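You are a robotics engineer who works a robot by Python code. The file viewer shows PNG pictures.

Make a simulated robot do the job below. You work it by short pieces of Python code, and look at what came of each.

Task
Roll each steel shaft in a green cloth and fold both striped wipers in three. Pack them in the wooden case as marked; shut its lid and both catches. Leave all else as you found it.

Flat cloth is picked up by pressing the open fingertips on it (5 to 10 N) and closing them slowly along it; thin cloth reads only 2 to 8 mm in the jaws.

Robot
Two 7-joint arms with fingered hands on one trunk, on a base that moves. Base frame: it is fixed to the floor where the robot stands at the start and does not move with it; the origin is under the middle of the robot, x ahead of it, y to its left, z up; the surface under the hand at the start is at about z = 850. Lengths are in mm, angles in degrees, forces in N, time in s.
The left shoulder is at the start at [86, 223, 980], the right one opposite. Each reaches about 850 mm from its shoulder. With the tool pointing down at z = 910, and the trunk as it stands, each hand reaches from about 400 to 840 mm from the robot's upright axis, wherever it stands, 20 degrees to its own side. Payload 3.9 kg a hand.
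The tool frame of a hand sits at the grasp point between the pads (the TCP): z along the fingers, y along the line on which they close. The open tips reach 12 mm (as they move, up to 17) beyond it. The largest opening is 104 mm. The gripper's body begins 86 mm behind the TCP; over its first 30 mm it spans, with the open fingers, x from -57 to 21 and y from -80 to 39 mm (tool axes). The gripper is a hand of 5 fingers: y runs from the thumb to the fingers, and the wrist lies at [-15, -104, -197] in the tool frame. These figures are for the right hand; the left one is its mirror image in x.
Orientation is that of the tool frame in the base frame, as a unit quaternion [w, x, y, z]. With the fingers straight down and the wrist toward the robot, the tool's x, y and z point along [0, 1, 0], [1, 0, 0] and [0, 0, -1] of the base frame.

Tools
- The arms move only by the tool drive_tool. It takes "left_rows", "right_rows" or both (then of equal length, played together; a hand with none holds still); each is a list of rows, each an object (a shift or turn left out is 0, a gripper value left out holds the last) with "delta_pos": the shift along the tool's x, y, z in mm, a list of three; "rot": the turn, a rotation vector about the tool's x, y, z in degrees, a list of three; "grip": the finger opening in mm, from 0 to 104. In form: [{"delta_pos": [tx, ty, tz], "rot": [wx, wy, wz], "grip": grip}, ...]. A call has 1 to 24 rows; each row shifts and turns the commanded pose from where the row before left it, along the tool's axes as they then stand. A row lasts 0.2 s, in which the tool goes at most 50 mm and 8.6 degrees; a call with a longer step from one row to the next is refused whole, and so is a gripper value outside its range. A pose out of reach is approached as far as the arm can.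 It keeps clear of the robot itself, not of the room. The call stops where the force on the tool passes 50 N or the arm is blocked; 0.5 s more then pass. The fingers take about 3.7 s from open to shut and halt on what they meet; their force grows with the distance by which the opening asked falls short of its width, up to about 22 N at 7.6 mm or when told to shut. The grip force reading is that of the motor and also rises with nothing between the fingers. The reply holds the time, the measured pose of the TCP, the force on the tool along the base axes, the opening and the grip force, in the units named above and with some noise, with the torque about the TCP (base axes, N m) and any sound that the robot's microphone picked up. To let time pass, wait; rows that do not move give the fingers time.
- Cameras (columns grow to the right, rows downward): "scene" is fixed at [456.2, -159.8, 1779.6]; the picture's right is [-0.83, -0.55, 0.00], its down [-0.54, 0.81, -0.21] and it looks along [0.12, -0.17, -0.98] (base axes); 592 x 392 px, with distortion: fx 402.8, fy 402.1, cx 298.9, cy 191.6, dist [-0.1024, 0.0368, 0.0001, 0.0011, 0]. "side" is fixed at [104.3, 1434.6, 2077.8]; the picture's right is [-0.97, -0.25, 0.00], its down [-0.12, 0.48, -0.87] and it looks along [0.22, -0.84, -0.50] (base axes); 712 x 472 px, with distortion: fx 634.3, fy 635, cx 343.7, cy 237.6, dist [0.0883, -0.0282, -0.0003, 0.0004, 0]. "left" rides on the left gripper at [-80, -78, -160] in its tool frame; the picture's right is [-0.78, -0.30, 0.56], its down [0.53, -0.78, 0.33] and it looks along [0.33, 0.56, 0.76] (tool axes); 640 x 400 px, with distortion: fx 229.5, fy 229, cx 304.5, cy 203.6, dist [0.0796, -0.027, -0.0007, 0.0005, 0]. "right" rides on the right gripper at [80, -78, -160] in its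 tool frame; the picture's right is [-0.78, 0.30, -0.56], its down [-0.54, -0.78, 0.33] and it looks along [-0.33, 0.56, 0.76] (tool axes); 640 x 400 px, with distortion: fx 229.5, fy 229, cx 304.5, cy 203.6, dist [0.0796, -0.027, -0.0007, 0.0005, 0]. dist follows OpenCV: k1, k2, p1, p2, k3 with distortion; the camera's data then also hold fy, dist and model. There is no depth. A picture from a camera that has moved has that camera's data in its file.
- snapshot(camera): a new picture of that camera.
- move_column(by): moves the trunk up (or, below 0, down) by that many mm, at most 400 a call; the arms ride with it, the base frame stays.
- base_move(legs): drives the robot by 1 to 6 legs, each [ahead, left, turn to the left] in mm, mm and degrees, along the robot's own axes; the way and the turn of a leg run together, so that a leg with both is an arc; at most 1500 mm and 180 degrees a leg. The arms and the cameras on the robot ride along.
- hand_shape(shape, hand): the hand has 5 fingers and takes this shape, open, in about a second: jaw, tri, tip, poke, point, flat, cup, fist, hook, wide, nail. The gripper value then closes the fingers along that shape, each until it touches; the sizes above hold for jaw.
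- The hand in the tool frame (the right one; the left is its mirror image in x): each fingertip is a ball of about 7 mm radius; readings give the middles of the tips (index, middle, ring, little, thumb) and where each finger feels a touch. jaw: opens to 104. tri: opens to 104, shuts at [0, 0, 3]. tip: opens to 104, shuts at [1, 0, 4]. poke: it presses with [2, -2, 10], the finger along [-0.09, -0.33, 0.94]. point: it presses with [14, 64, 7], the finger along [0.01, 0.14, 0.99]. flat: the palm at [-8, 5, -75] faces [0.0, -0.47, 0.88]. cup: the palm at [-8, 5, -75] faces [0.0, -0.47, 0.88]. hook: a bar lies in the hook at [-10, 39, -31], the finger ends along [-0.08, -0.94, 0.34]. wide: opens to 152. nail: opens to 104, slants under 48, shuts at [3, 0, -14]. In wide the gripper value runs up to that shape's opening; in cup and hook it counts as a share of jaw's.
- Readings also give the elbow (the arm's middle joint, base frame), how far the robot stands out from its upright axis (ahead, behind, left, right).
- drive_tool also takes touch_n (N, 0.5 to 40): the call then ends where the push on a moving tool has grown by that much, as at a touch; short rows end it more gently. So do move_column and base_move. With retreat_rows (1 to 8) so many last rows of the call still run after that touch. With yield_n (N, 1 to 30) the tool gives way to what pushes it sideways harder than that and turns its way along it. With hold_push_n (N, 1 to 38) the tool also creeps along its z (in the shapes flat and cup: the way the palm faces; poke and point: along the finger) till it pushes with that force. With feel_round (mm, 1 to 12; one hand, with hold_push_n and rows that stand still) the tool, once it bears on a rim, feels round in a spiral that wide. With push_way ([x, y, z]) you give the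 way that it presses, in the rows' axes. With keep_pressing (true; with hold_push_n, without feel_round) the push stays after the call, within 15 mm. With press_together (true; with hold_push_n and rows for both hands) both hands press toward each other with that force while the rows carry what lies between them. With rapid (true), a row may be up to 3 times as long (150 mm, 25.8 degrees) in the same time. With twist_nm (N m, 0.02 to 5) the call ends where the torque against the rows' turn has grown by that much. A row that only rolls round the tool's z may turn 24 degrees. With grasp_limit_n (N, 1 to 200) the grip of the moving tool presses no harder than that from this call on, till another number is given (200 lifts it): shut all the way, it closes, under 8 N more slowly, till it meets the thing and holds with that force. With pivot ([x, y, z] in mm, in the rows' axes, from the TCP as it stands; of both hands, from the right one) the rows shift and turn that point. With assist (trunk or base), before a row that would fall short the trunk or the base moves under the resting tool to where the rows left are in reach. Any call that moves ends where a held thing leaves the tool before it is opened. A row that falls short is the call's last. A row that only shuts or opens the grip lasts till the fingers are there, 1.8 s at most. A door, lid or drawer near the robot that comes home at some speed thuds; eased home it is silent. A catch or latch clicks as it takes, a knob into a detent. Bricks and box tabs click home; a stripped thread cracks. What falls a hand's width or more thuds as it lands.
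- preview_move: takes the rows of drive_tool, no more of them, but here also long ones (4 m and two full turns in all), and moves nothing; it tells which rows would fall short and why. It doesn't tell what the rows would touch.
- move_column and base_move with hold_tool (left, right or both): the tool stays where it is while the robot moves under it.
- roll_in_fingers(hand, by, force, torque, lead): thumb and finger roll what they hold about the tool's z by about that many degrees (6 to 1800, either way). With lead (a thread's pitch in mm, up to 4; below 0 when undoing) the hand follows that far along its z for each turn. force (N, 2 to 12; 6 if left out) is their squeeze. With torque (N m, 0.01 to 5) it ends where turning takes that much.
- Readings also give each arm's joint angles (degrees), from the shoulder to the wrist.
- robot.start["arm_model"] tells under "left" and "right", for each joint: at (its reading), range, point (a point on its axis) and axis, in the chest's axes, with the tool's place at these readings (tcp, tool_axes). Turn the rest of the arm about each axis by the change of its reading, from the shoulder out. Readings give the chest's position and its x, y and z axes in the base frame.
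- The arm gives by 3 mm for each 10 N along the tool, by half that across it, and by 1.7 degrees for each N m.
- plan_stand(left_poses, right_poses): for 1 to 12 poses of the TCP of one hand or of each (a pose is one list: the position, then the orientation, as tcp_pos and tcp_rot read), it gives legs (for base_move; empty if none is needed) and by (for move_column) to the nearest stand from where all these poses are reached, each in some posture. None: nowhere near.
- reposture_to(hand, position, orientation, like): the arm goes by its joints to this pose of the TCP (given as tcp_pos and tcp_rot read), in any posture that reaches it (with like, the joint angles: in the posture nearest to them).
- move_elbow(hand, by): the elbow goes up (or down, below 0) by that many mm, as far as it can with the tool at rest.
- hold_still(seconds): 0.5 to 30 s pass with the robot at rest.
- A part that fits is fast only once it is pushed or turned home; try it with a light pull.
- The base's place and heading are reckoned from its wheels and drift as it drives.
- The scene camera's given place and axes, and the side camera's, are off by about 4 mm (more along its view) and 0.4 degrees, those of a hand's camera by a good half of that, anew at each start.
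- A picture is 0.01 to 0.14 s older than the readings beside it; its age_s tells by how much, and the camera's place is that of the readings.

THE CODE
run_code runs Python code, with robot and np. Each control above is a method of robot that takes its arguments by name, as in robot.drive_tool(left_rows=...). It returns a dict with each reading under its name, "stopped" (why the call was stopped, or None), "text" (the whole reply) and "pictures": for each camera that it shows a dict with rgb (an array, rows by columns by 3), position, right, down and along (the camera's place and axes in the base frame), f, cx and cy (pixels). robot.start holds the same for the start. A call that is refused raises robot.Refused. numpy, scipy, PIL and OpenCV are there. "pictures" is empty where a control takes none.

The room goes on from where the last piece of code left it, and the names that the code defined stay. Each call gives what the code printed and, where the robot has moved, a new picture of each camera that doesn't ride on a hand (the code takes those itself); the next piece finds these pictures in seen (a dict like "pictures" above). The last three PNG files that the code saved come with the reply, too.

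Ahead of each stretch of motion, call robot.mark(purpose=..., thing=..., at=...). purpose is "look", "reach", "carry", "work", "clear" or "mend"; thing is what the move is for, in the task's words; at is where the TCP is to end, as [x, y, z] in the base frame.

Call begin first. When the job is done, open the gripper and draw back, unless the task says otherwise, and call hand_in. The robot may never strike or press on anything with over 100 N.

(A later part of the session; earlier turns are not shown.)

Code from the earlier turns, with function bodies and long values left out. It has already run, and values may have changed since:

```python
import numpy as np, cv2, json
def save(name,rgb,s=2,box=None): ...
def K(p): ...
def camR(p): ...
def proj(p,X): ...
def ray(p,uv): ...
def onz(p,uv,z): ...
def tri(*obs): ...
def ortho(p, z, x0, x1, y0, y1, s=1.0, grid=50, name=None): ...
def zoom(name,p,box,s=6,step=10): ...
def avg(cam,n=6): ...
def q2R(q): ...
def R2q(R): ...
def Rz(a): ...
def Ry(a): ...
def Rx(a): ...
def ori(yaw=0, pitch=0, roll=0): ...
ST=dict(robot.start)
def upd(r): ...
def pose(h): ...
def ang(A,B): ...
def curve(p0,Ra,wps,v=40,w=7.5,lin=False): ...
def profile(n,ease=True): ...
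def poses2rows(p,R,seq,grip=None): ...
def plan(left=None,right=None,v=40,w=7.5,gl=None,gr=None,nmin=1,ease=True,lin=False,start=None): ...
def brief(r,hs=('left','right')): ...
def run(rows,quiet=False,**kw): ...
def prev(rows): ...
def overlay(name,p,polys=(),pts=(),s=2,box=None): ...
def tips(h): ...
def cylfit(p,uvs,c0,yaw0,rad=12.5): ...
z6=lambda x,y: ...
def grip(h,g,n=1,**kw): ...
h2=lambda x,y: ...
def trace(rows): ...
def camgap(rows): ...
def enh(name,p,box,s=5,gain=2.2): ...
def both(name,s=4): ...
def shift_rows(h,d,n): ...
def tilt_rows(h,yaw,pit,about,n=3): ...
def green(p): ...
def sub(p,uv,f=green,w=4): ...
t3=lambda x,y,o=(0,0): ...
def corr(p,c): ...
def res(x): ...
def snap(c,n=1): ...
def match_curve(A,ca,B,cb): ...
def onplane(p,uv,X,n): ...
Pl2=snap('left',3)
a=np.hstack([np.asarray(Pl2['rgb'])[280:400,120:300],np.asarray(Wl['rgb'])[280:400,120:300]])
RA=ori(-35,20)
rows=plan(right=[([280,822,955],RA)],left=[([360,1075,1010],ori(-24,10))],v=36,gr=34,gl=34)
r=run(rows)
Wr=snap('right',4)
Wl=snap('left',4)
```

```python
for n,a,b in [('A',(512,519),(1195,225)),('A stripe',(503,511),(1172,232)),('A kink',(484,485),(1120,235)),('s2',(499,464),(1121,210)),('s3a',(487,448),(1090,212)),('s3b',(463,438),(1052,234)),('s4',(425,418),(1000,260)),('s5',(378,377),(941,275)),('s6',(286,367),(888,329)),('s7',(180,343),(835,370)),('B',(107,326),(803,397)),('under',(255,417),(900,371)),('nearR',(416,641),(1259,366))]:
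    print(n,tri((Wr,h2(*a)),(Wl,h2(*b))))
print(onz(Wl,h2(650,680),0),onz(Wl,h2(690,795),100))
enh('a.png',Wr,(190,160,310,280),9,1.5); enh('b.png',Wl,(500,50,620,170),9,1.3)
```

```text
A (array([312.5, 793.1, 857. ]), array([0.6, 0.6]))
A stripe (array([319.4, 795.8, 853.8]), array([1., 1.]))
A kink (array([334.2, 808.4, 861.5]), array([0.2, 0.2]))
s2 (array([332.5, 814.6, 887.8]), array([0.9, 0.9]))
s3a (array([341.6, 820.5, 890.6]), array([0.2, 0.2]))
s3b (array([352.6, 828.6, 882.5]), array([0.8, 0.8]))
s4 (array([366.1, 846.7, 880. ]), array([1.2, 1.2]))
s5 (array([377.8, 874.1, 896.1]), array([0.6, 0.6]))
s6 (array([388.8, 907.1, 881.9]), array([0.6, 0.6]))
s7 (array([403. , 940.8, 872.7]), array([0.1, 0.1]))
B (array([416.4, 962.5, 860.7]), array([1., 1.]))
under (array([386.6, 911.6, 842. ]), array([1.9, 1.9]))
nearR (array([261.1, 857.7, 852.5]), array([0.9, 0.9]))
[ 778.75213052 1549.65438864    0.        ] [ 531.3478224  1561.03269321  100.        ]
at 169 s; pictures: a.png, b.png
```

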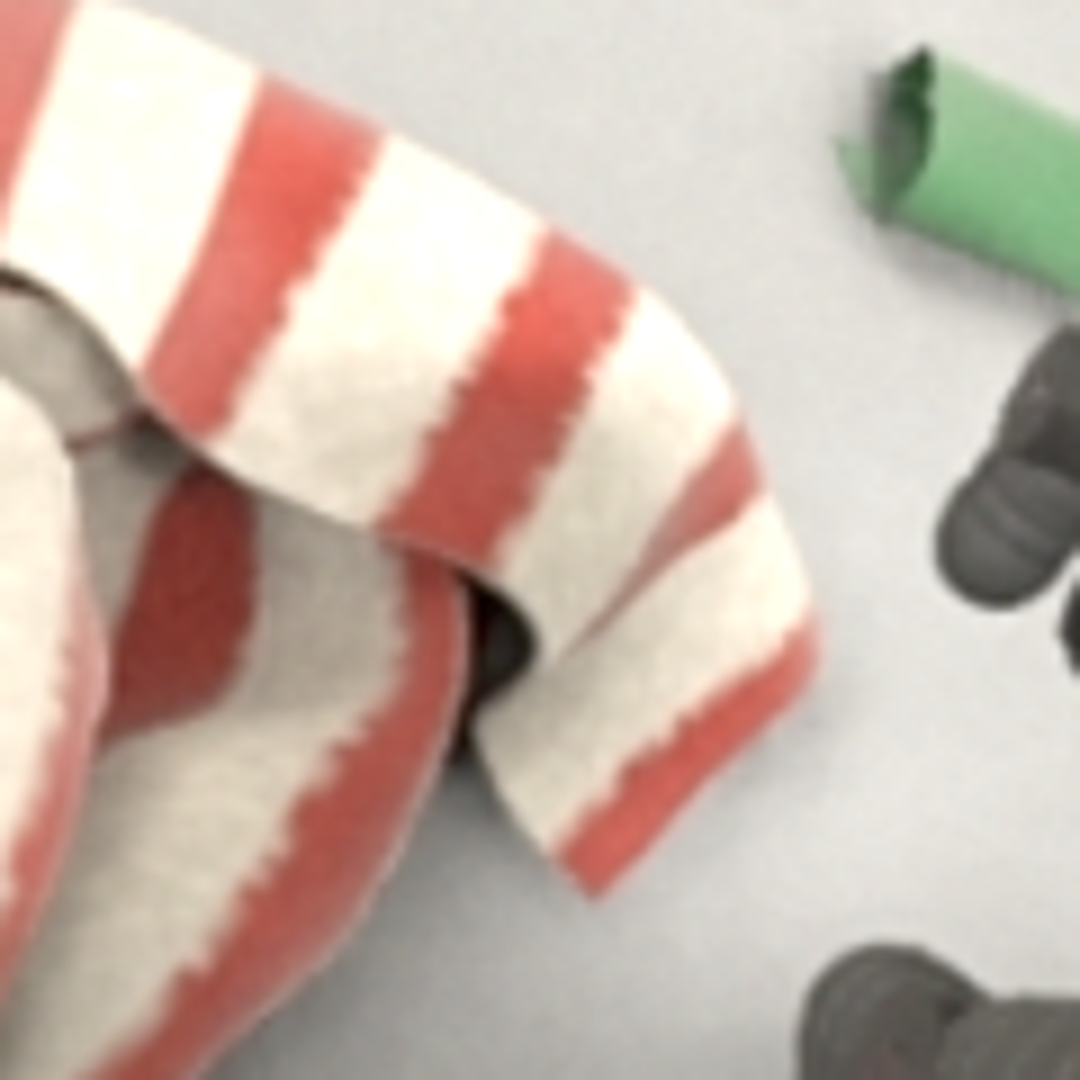

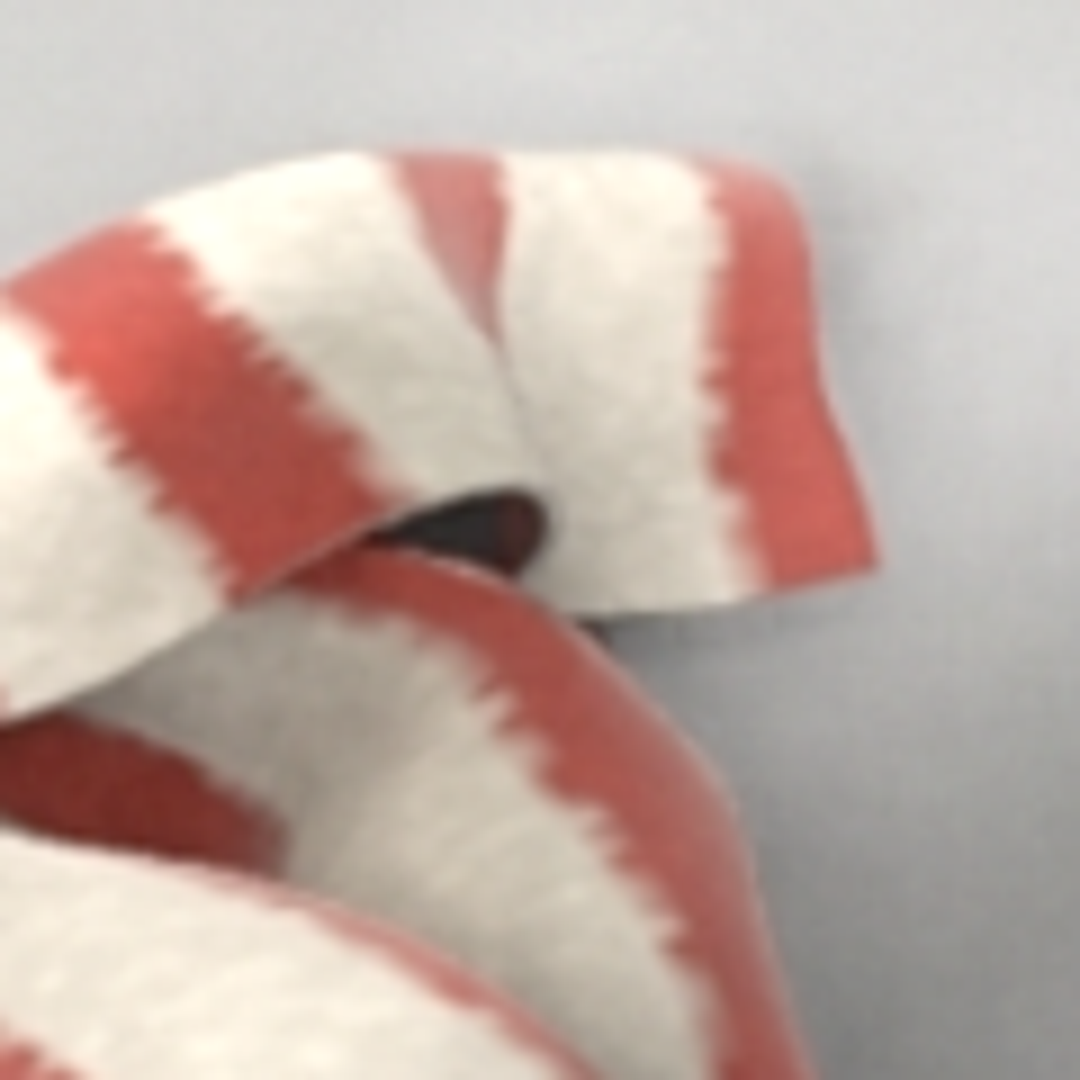

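```python
RB=ori(-28,20); tb=np.array([395,954,862.5])-RB@np.array([0,-24.7,3.2]); print(tb)
robot.mark(purpose='reach',thing='red striped wiper',at=list(tb))
n=Rz(-28)@np.array([1.,0,0])
rows=plan(right=[([290,770,975],ori(-12,15)),([300,735,990],ori(12,10))],left=[([385,1010,960],ori(-26,15)),(tb-10*n+[0,0,28],RB),(tb,RB)],v=28)
print(camgap(rows)); prev(rows)
r=run(rows)
Wr=snap('right',2); Wl=snap('left',2)
save('a.png',Wr['rgb'],2); enh('b.png',Wl,(200,120,440,330),5,1.4)
```

```text
[414.52721888 943.61719355 873.95491393]
[109, 104, 105, 113, 125, 137, 155, 182, 203, 213]
10 rows: every row is in reach
left fingertips at the last pose, as now bent (base frame): [[433.0, 927.0, 878.0], [441.0, 942.0, 878.0], [448.0, 958.0, 882.0], [453.0, 971.0, 895.0], [395.0, 954.0, 863.0]]
right fingertips at the last pose, as now bent (base frame): [[323.0, 746.0, 990.0], [326.0, 730.0, 990.0], [329.0, 714.0, 994.0], [333.0, 698.0, 1006.0], [276.0, 730.0, 982.0]]
t 172.1 stopped: None base [-297.7, 900.0, -0.3] trunk [-118.0, 273.0]
  left [414.6, 944.0, 874.4] ypr [-28.1  19.9   0. ] F [0.2, -0.2, 0.0] T [0.03, 0.01, 0.03] w 33.4 gf 0.0 j [ 103.   30.  -79.   85. -123.   50. -144.] el [84.0, 1267.0, 977.0]
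  right [300.2, 734.8, 989.3] ypr [12.  10.2  0.2] F [0.5, 0.3, 0.6] T [-0.05, 0.11, -0.01] w 34.0 gf 0.0 j [135.  47. -95. 104.  79. -68.  50.] el [-6.0, 450.0, 1102.0]
   | left joints allow a turn about the tool's z of: [10.0, -130.0]
   | right joints allow a turn about the tool's z of: [150.0, -130.0]
at 172 s; pictures: scene, side, a.png, b.png
```

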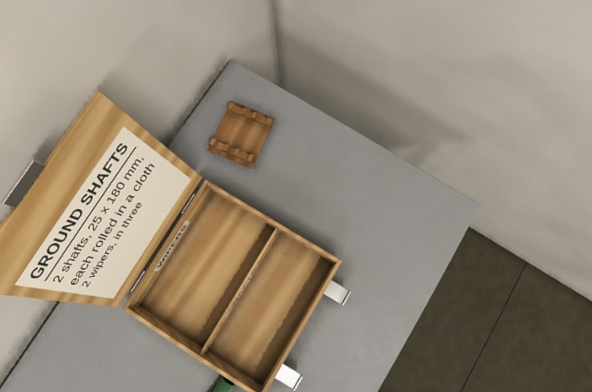

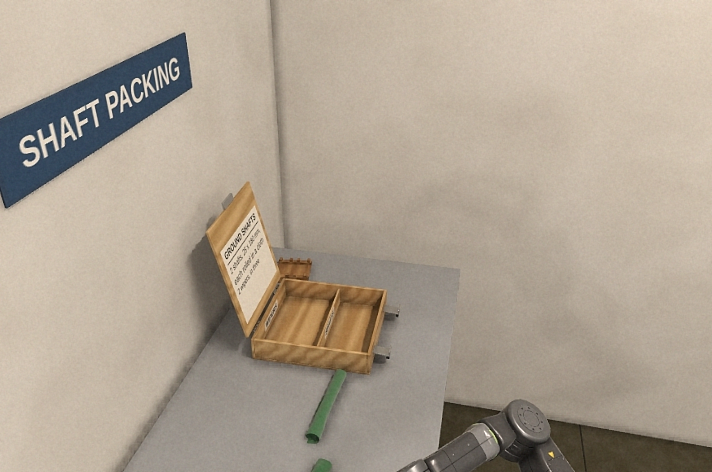

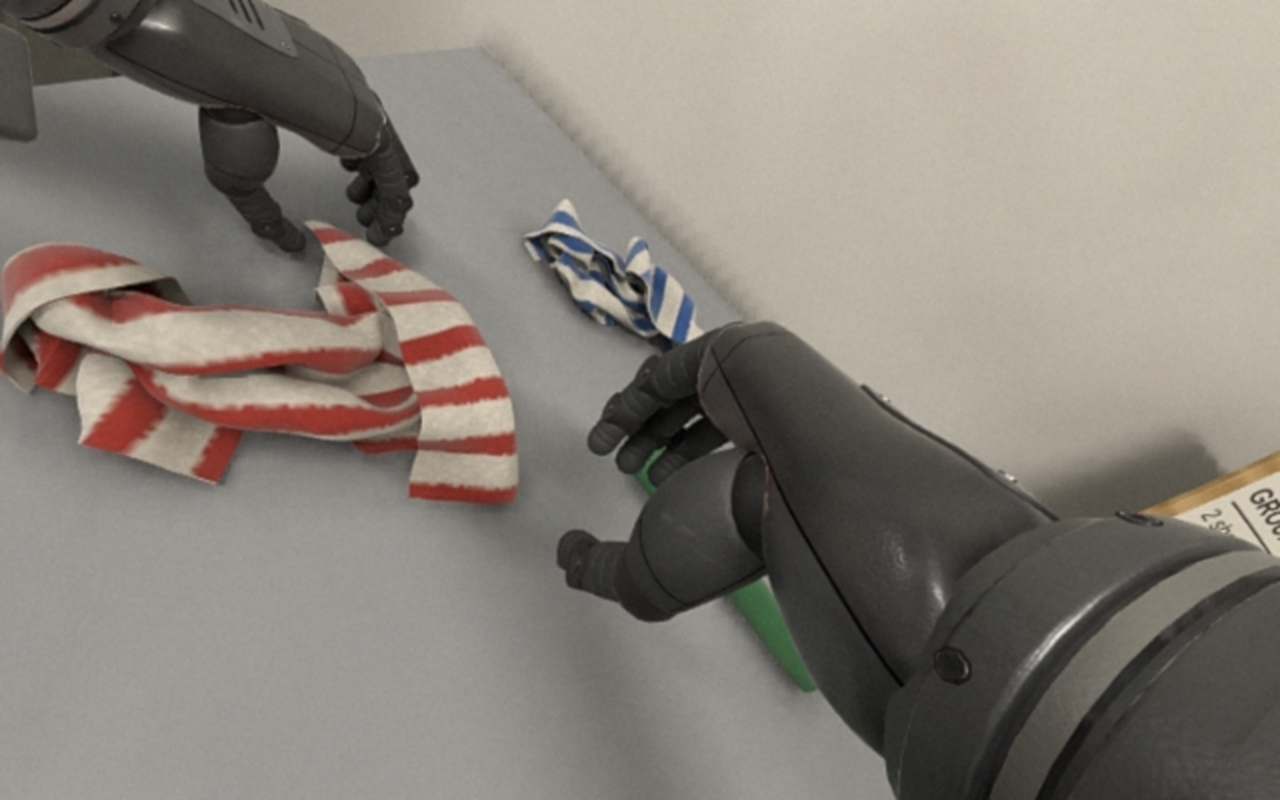

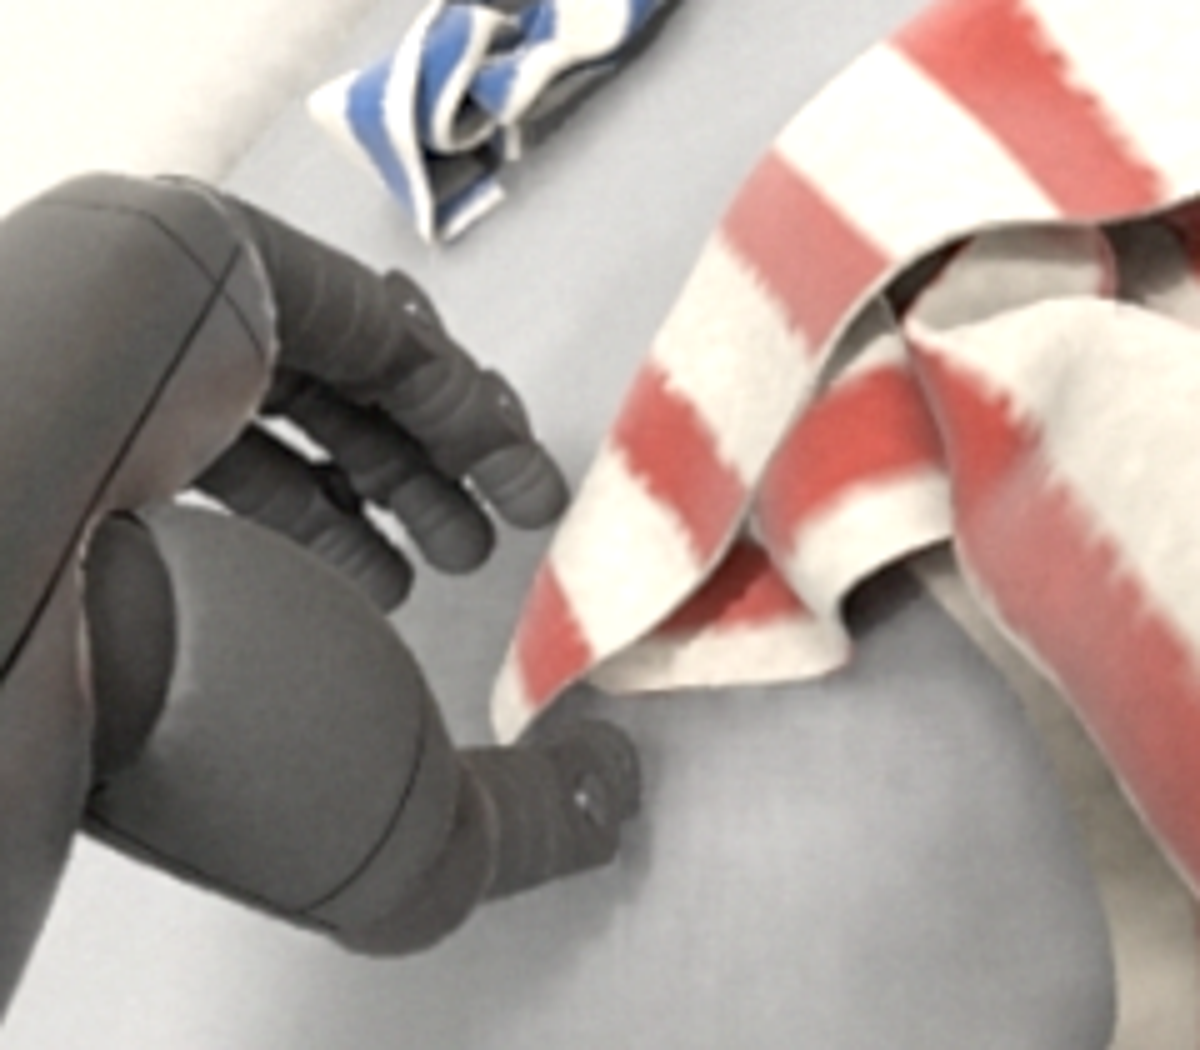

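```python
sr=shift_rows('left',4*n+np.array([-2,-4,-6]),6)
for x,g in zip(sr,(29,24,19,14,8,0)): x['grip']=float(g)
r=run({'left_rows':sr+[{},{},{}]},grasp_limit_n=11)
print(ST['left_fingertips'])
robot.mark(purpose='work',thing='red striped wiper',at=[400,945,930])
p0,Rc=pose('left')
r=run(plan(left=[(p0+[0,0,20],Rc),(p0+[-12,4,60],Rc)],v=15))
print(ST['left_fingertips'])
Wr=snap('right',2); Wl=snap('left',2)
save('a.png',Wr['rgb'],2); enh('b.png',Wl,(200,120,440,330),5,1.4)
```

```text
t 174.3 stopped: None base [-297.7, 900.0, -0.3] trunk [-118.0, 273.0]
  left [416.6, 938.5, 868.1] ypr [-28.1  19.9   0. ] F [0.0, -0.2, 0.4] T [0.05, 0.03, 0.05] w 0.0 gf 11.3 j [ 102.   29.  -79.   84. -124.   49. -144.] el [86.0, 1263.0, 974.0]
   | left_mean force: [0.04, -0.15, 0.36]
   | right_mean force: [0.44, 0.19, 0.61]
   | left joints allow a turn about the tool's z of: [10.0, -130.0]
[[-5.8, 3.9, 4.9], [11.1, 2.4, 5.5], [28.0, 0.1, 1.5], [42.6, 1.4, -11.9], [0.7, -9.3, 5.3]]
t 176.2 stopped: None base [-297.7, 900.0, -0.3] trunk [-118.0, 273.0]
  left [403.8, 942.6, 927.7] ypr [-28.1  19.9   0. ] F [0.2, -0.4, -0.2] T [0.04, 0.01, 0.03] w 0.0 gf 10.4 j [ 108.   30.  -77.   86. -118.   55. -146.] el [83.0, 1267.0, 1003.0]
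   | left joints allow a turn about the tool's z of: [10.0, -130.0]
[[-7.2, 1.8, 4.3], [10.8, 1.1, 5.5], [28.0, 0.1, 1.5], [42.6, 1.4, -11.9], [0.9, -9.5, 3.8]]
at 176 s; pictures: scene, side, a.png, b.png
```

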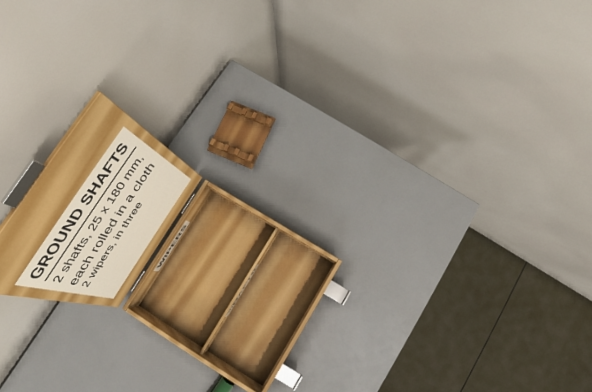

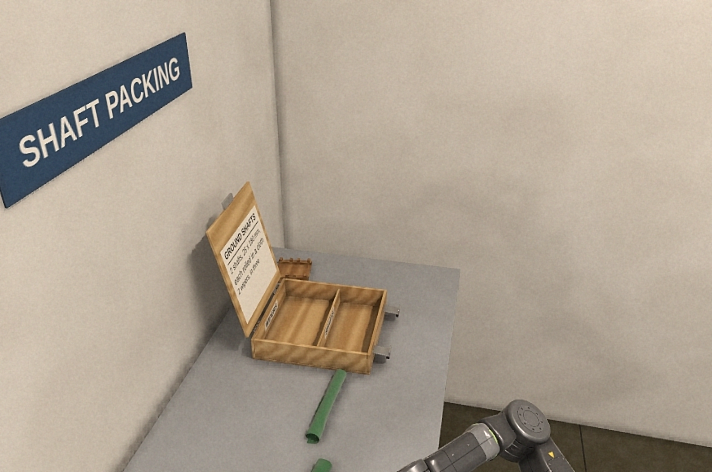

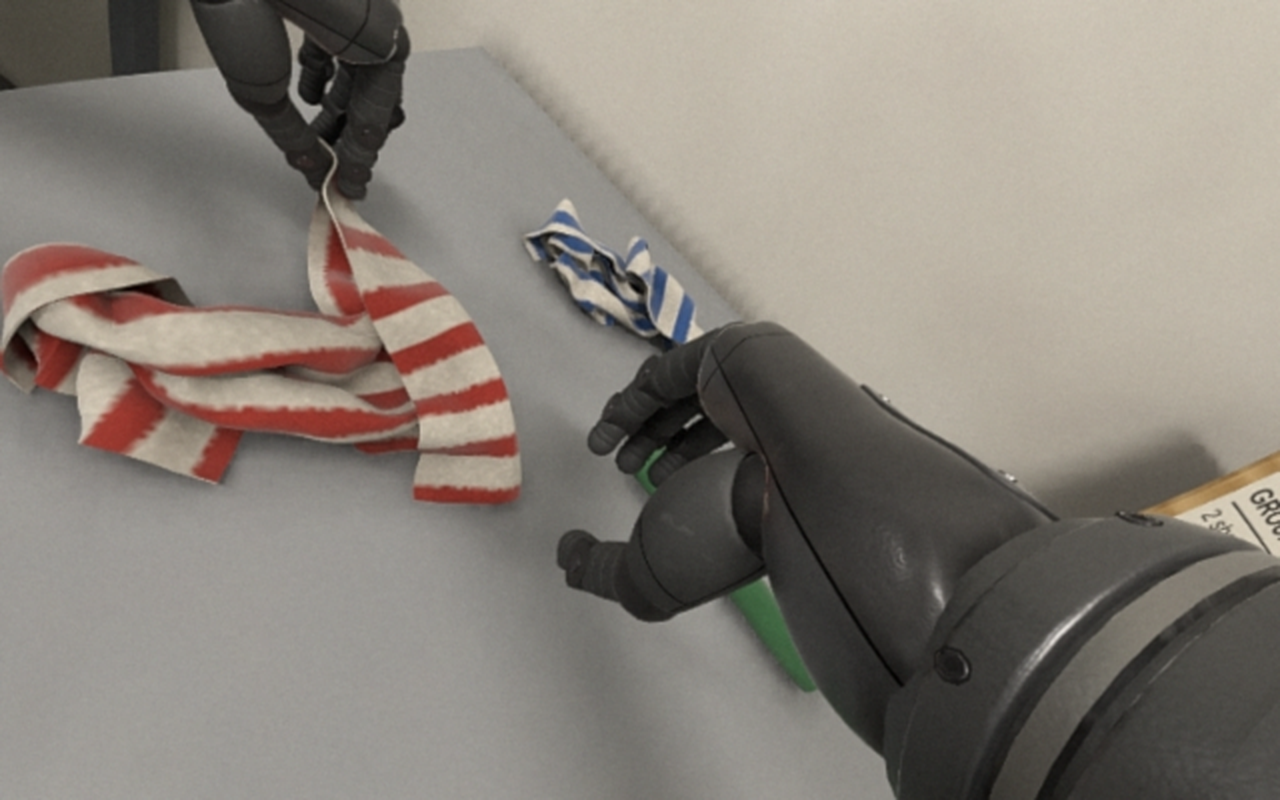

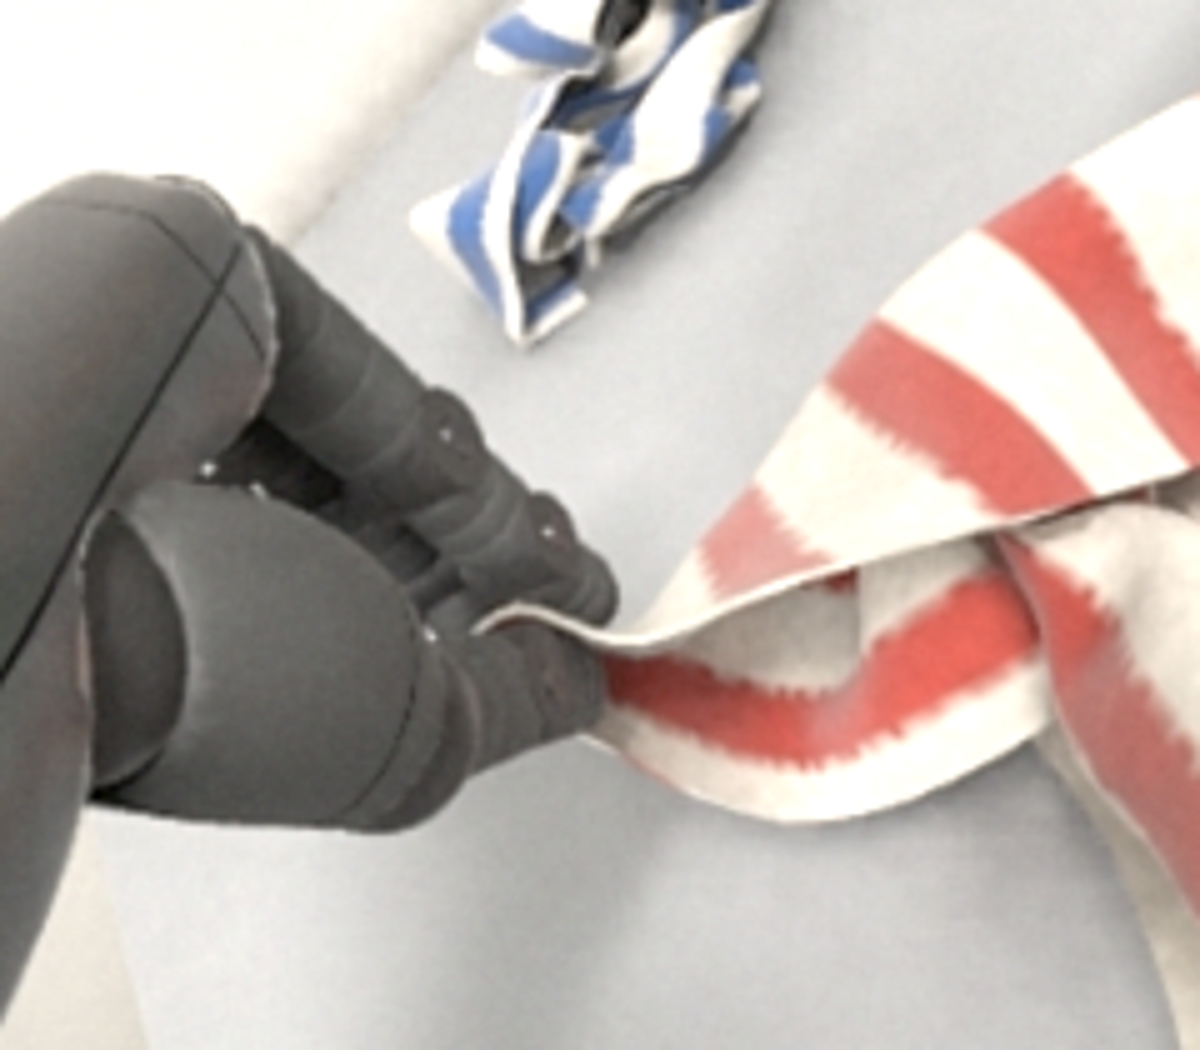

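```python
robot.mark(purpose='work',thing='red striped wiper',at=[345,935,1170])
rows=plan(left=[([385,925,1030],ori(-25,22)),([345,935,1170],ori(-20,28))],v=28)
print(camgap(rows)); prev(rows)
r=run(rows)
Wr=snap('right',2); Wl=snap('left',2)
save('a.png',Wr['rgb'],2); save('b.png',Wl['rgb'],2)
```

```text
Traceback (most recent call last):
  File "code66", line 4, in <module>
    print(camgap(rows)); prev(rows)
          ~~~~~~^^^^^^
  File "code16", line 17, in camgap
    return [int(np.linalg.norm((a[0]+a[1]@[-80,-78,-160])-(b[0]+b[1]@[80,-78,-160]))) for a,b in zip(t['left'],t['right'])]
                                                                                                               ~^^^^^^^^^
KeyError: 'right'
at 176 s; pictures: none, as the robot has not moved
```

```python
def camgap(rows):
    t=trace(rows); n=len(next(iter(t.values())))
    for h in('left','right'):
        if h not in t: t[h]=[pose(h)]*n
    return [int(np.linalg.norm((a[0]+a[1]@[-80,-78,-160])-(b[0]+b[1]@[80,-78,-160]))) for a,b in zip(t['left'],t['right'])]
def go(rows,mingap=62,**kw):
    g=min(camgap(rows)); t=robot.preview_move(**{k:v[:24] for k,v in rows.items()})['text'].split('\n')
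    ok=t[0].startswith('every row')
    if g<mingap or not ok:
        print('NOT RUN: gap',g,[x for x in t if 'fingertips' not in x]); raise RuntimeError('check')
    return run(rows,**kw)
r=go(rows)
Wr=snap('right',2); Wl=snap('left',2)
save('a.png',Wr['rgb'],2); save('b.png',Wl['rgb'],2)
```

```text
t 178.7 stopped: None base [-297.7, 900.0, -0.3] trunk [-118.0, 273.0]
  left [344.6, 935.2, 1170.3] ypr [-20.  28.   0.] F [0.3, -0.6, -0.4] T [0.06, 0.0, 0.06] w 0.0 gf 11.1 j [ 131.   24.  -69.   81. -112.   74. -140.] el [62.0, 1238.0, 1126.0]
   | left joints allow a turn about the tool's z of: [20.0, -100.0]
at 180 s; pictures: scene, side, a.png, b.png
```

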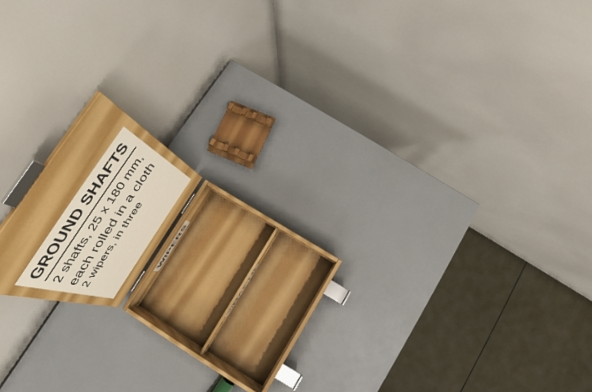

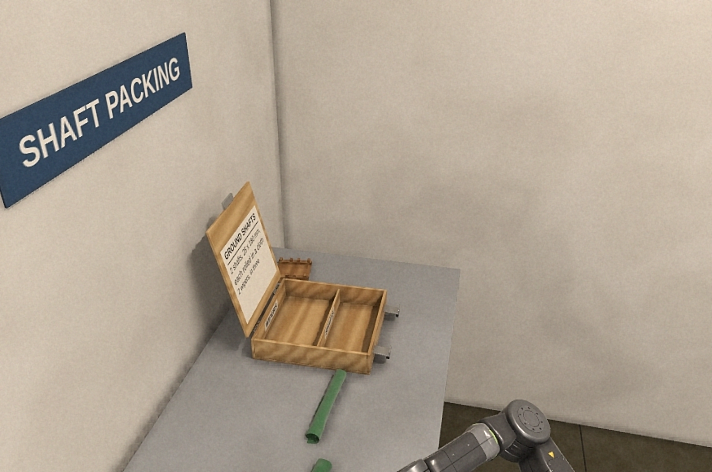

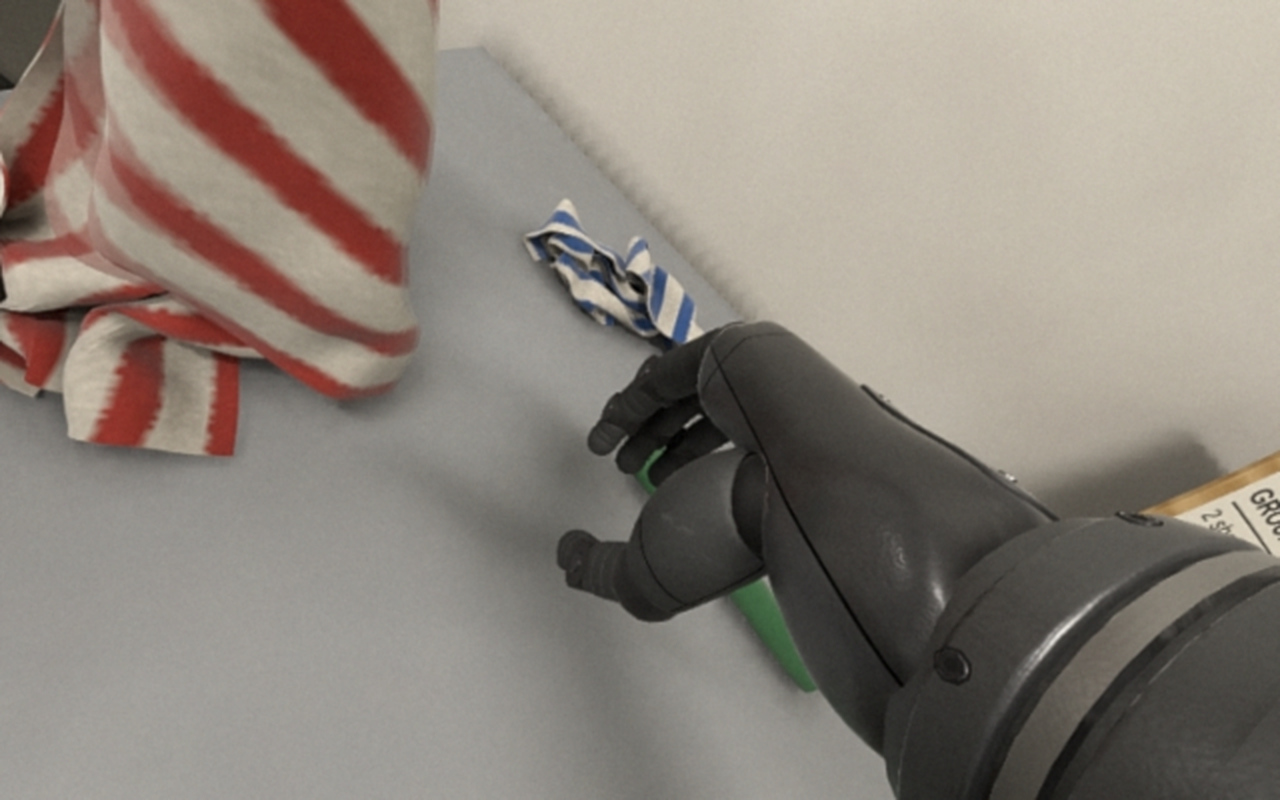

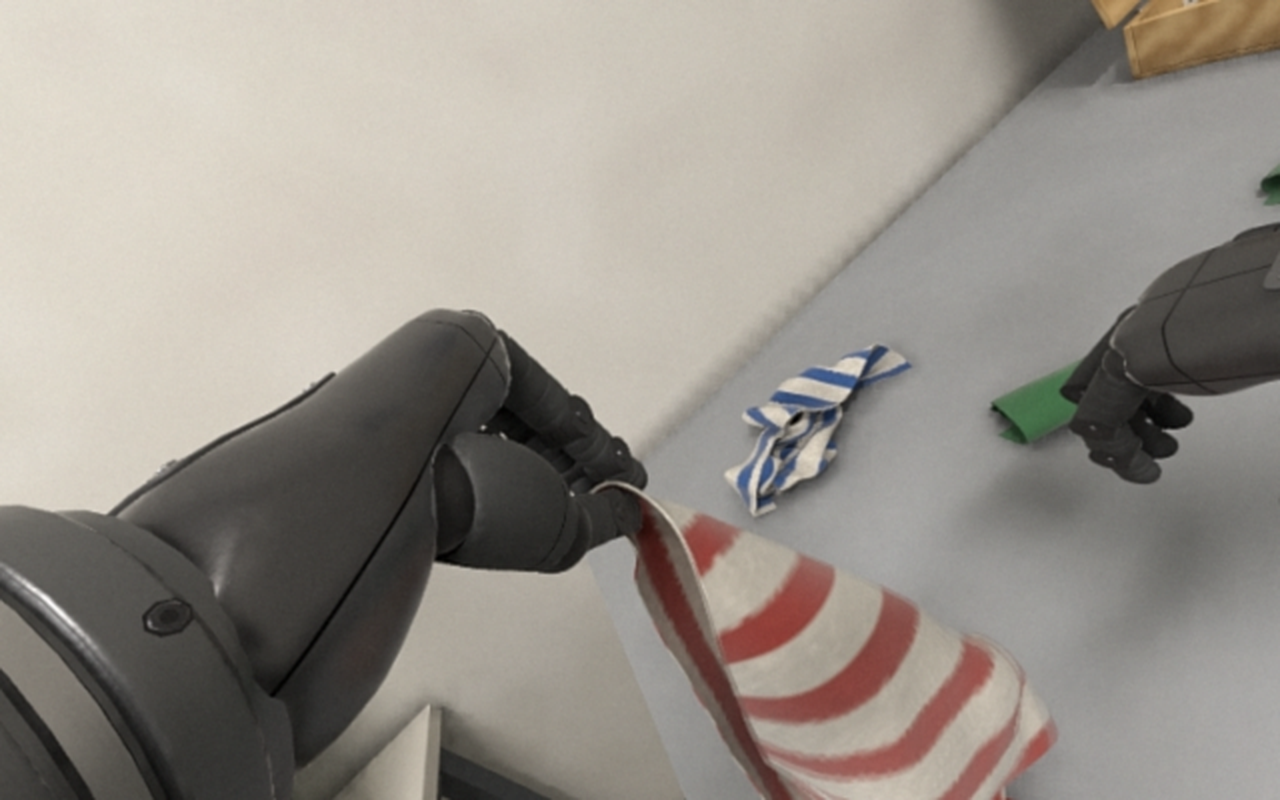

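```python
for tgt,o in [([260,930,1285],ori(25,25)),([260,930,1285],ori(40,25)),([280,950,1285],ori(30,35))]:
    rows=plan(left=[(tgt,o)],v=22,w=5); print(min(camgap(rows))); prev(rows)
def rolled(yaw,pitch,roll): return ori(yaw,pitch,roll)
```

```text
185
11 rows: every row is in reach
left fingertips at the last pose, as now bent (base frame): [[266.0, 925.0, 1282.0], [258.0, 941.0, 1280.0], [248.0, 956.0, 1284.0], [239.0, 968.0, 1296.0], [253.0, 928.0, 1277.0]]
184
14 rows: every row is in reach
left fingertips at the last pose, as now bent (base frame): [[267.0, 927.0, 1282.0], [255.0, 941.0, 1280.0], [242.0, 952.0, 1284.0], [229.0, 961.0, 1296.0], [254.0, 927.0, 1277.0]]
184
12 rows: every row is in reach
left fingertips at the last pose, as now bent (base frame): [[287.0, 946.0, 1283.0], [277.0, 962.0, 1281.0], [266.0, 975.0, 1284.0], [254.0, 985.0, 1296.0], [275.0, 949.0, 1276.0]]
at 183 s; pictures: scene, side
```

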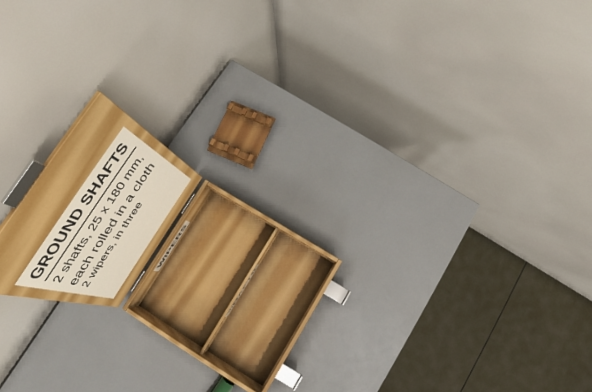

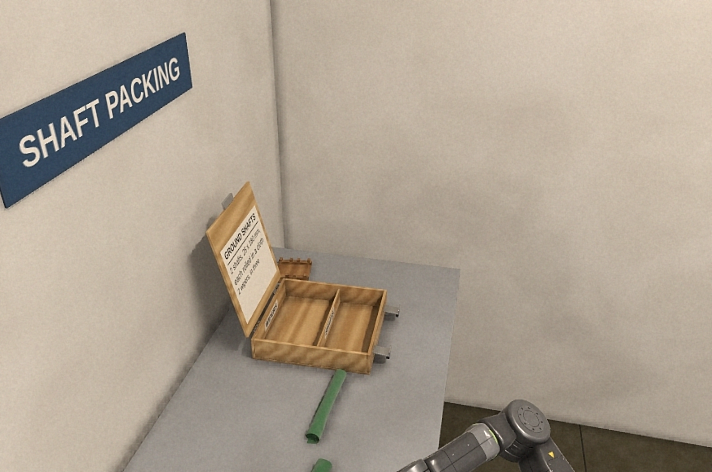

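```python
robot.mark(purpose='work',thing='red striped wiper',at=[255,965,1270])
rows=plan(left=[([255,965,1270],ori(25,15))],right=[([200,790,1030],ori(-20,5,35))],v=22,w=5)
r=go(rows)
r=upd(robot.hold_still(seconds=1.0))
Wr=snap('right',2); Wl=snap('left',2)
save('a.png',Wr['rgb'],2); save('b.png',Wl['rgb'],2)
```

```text
t 186.2 stopped: None base [-297.7, 900.0, -0.3] trunk [-118.0, 273.0]
  left [254.8, 965.7, 1270.0] ypr [24.7 15.1  0. ] F [-0.1, -0.3, -0.7] T [0.06, -0.05, 0.04] w 0.0 gf 11.0 j [ 154.    3.  -78.   50. -112.  113. -122.] el [-0.0, 1120.0, 1237.0]
  right [199.9, 790.1, 1030.5] ypr [-19.8   4.9  35.1] F [0.2, 0.7, 0.8] T [-0.12, 0.09, -0.09] w 34.0 gf 0.1 j [141.  52. -89. 126.  78. -75. 110.] el [-38.0, 429.0, 1111.0]
   | left joints allow a turn about the tool's z of: [50.0, -30.0]
   | right joints allow a turn about the tool's z of: [120.0, -250.0]
at 188 s; pictures: scene, side, a.png, b.png
```

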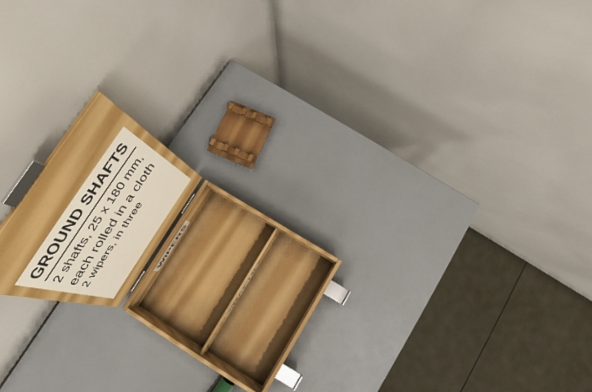

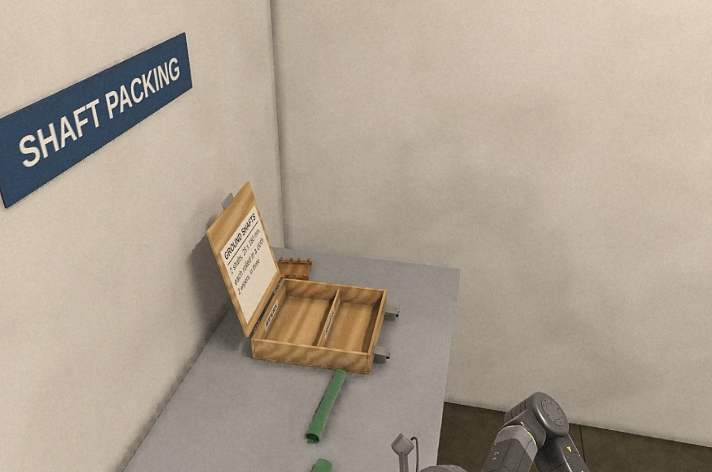

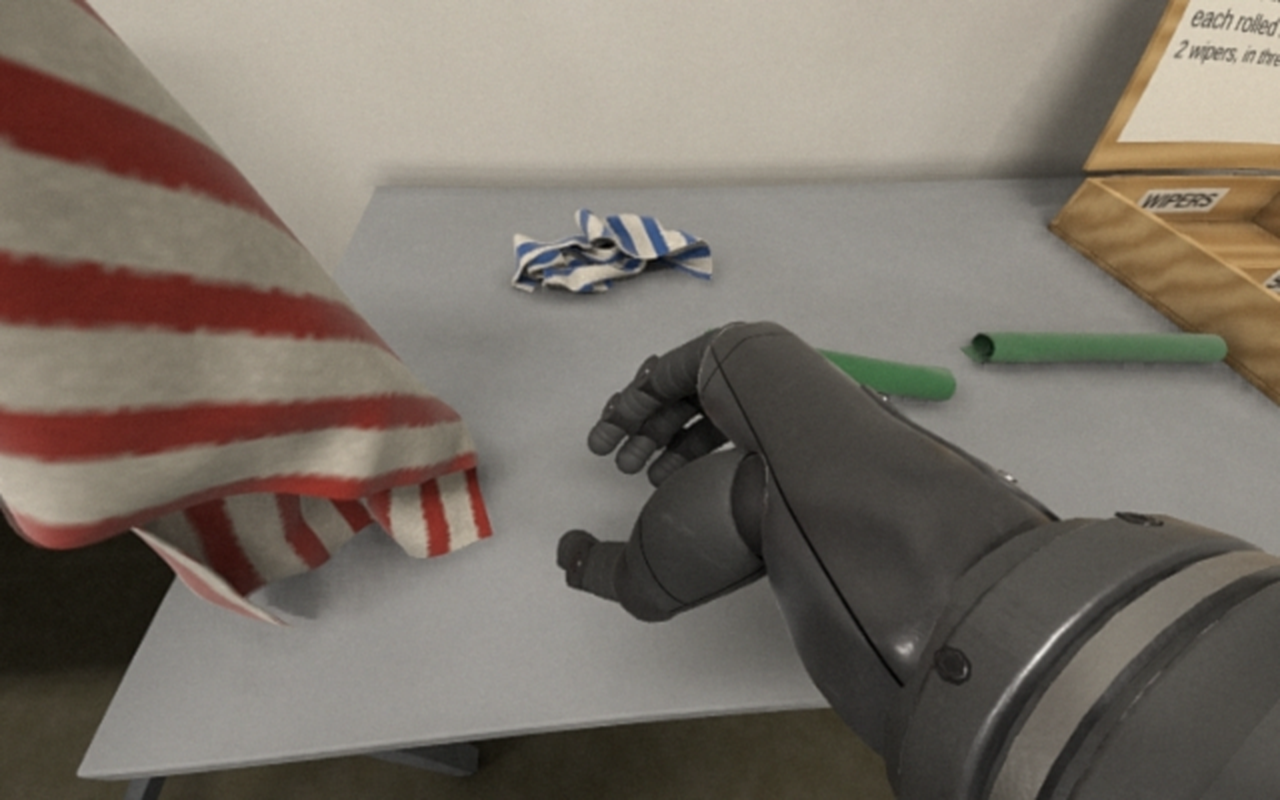

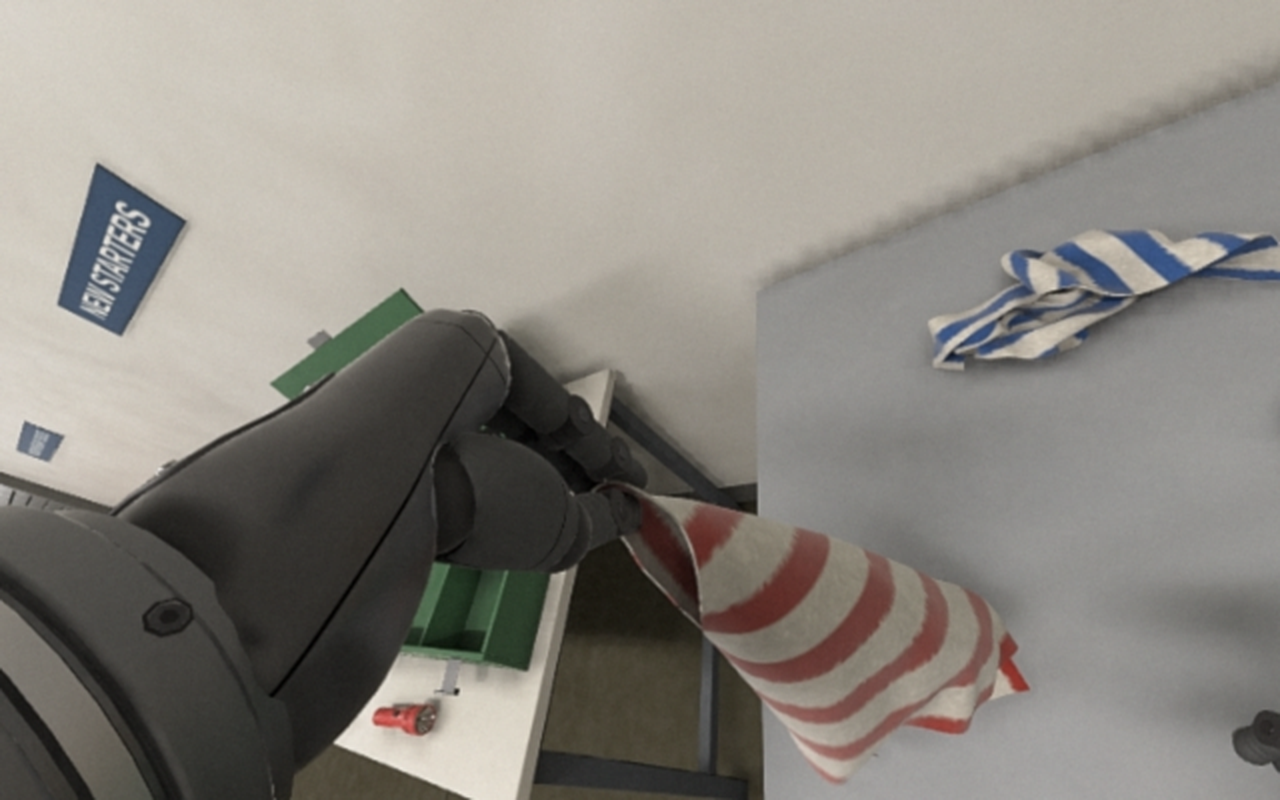

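```python
pb=pose('left')[0]
print('D',tri((Wr,h2(493,535)),(Wl,h2(1029,688))))
ca=[h2(*x) for x in [(476,464),(430,480),(360,497),(300,494),(240,493),(190,503),(130,527),(90,543),(50,548),(20,535),(2,505)]]
cb=[h2(*x) for x in [(1005,640),(1000,675),(985,700),(965,732),(930,731),(900,728),(875,750),(855,775),(838,785),(815,770),(790,740),(765,705)]]
for X,e in match_curve(Wr,ca,Wl,cb): print(X,e,'dist to pinch',np.linalg.norm(X-pb).round())
for uv in [(290,625),(250,592),(420,557)]: print(uv,onz(Wr,h2(*uv),852).round(),onz(Wr,h2(*uv),890).round())
enh('a.png',Wl,(280,220,540,400),5,1.5); enh('b.png',Wr,(0,150,260,330),5,1.6)
```

```text
D (array([265.3, 869.5, 852.5]), array([2., 2.]))
[283.8 872.5 926. ] 2.3 dist to pinch 357.0
[246.1 882.8 969. ] 0.0 dist to pinch 312.0
[ 214.3  897.4 1007.3] 0.0 dist to pinch 274.0
[ 209.3  915.2 1020.2] 0.0 dist to pinch 259.0
[ 203.6  929.7 1031.9] 0.0 dist to pinch 246.0
[ 194.2  936.9 1041.7] 0.0 dist to pinch 238.0
[ 182.3  945.3 1047.9] 0.1 dist to pinch 234.0
[ 176.   951.8 1050.1] 0.0 dist to pinch 234.0
[ 174.3  961.9 1050.8] 0.0 dist to pinch 234.0
[ 176.3  966.7 1056.7] 0.3 dist to pinch 227.0
[ 175.3  955.  1076. ] 0.0 dist to pinch 210.0
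(290, 625) [208. 995. 852.] [196. 973. 890.]
(250, 592) [ 232. 1030.  852.] [ 218. 1005.  890.]
(420, 557) [251. 920. 852.] [235. 907. 890.]
at 188 s; pictures: a.png, b.png
```

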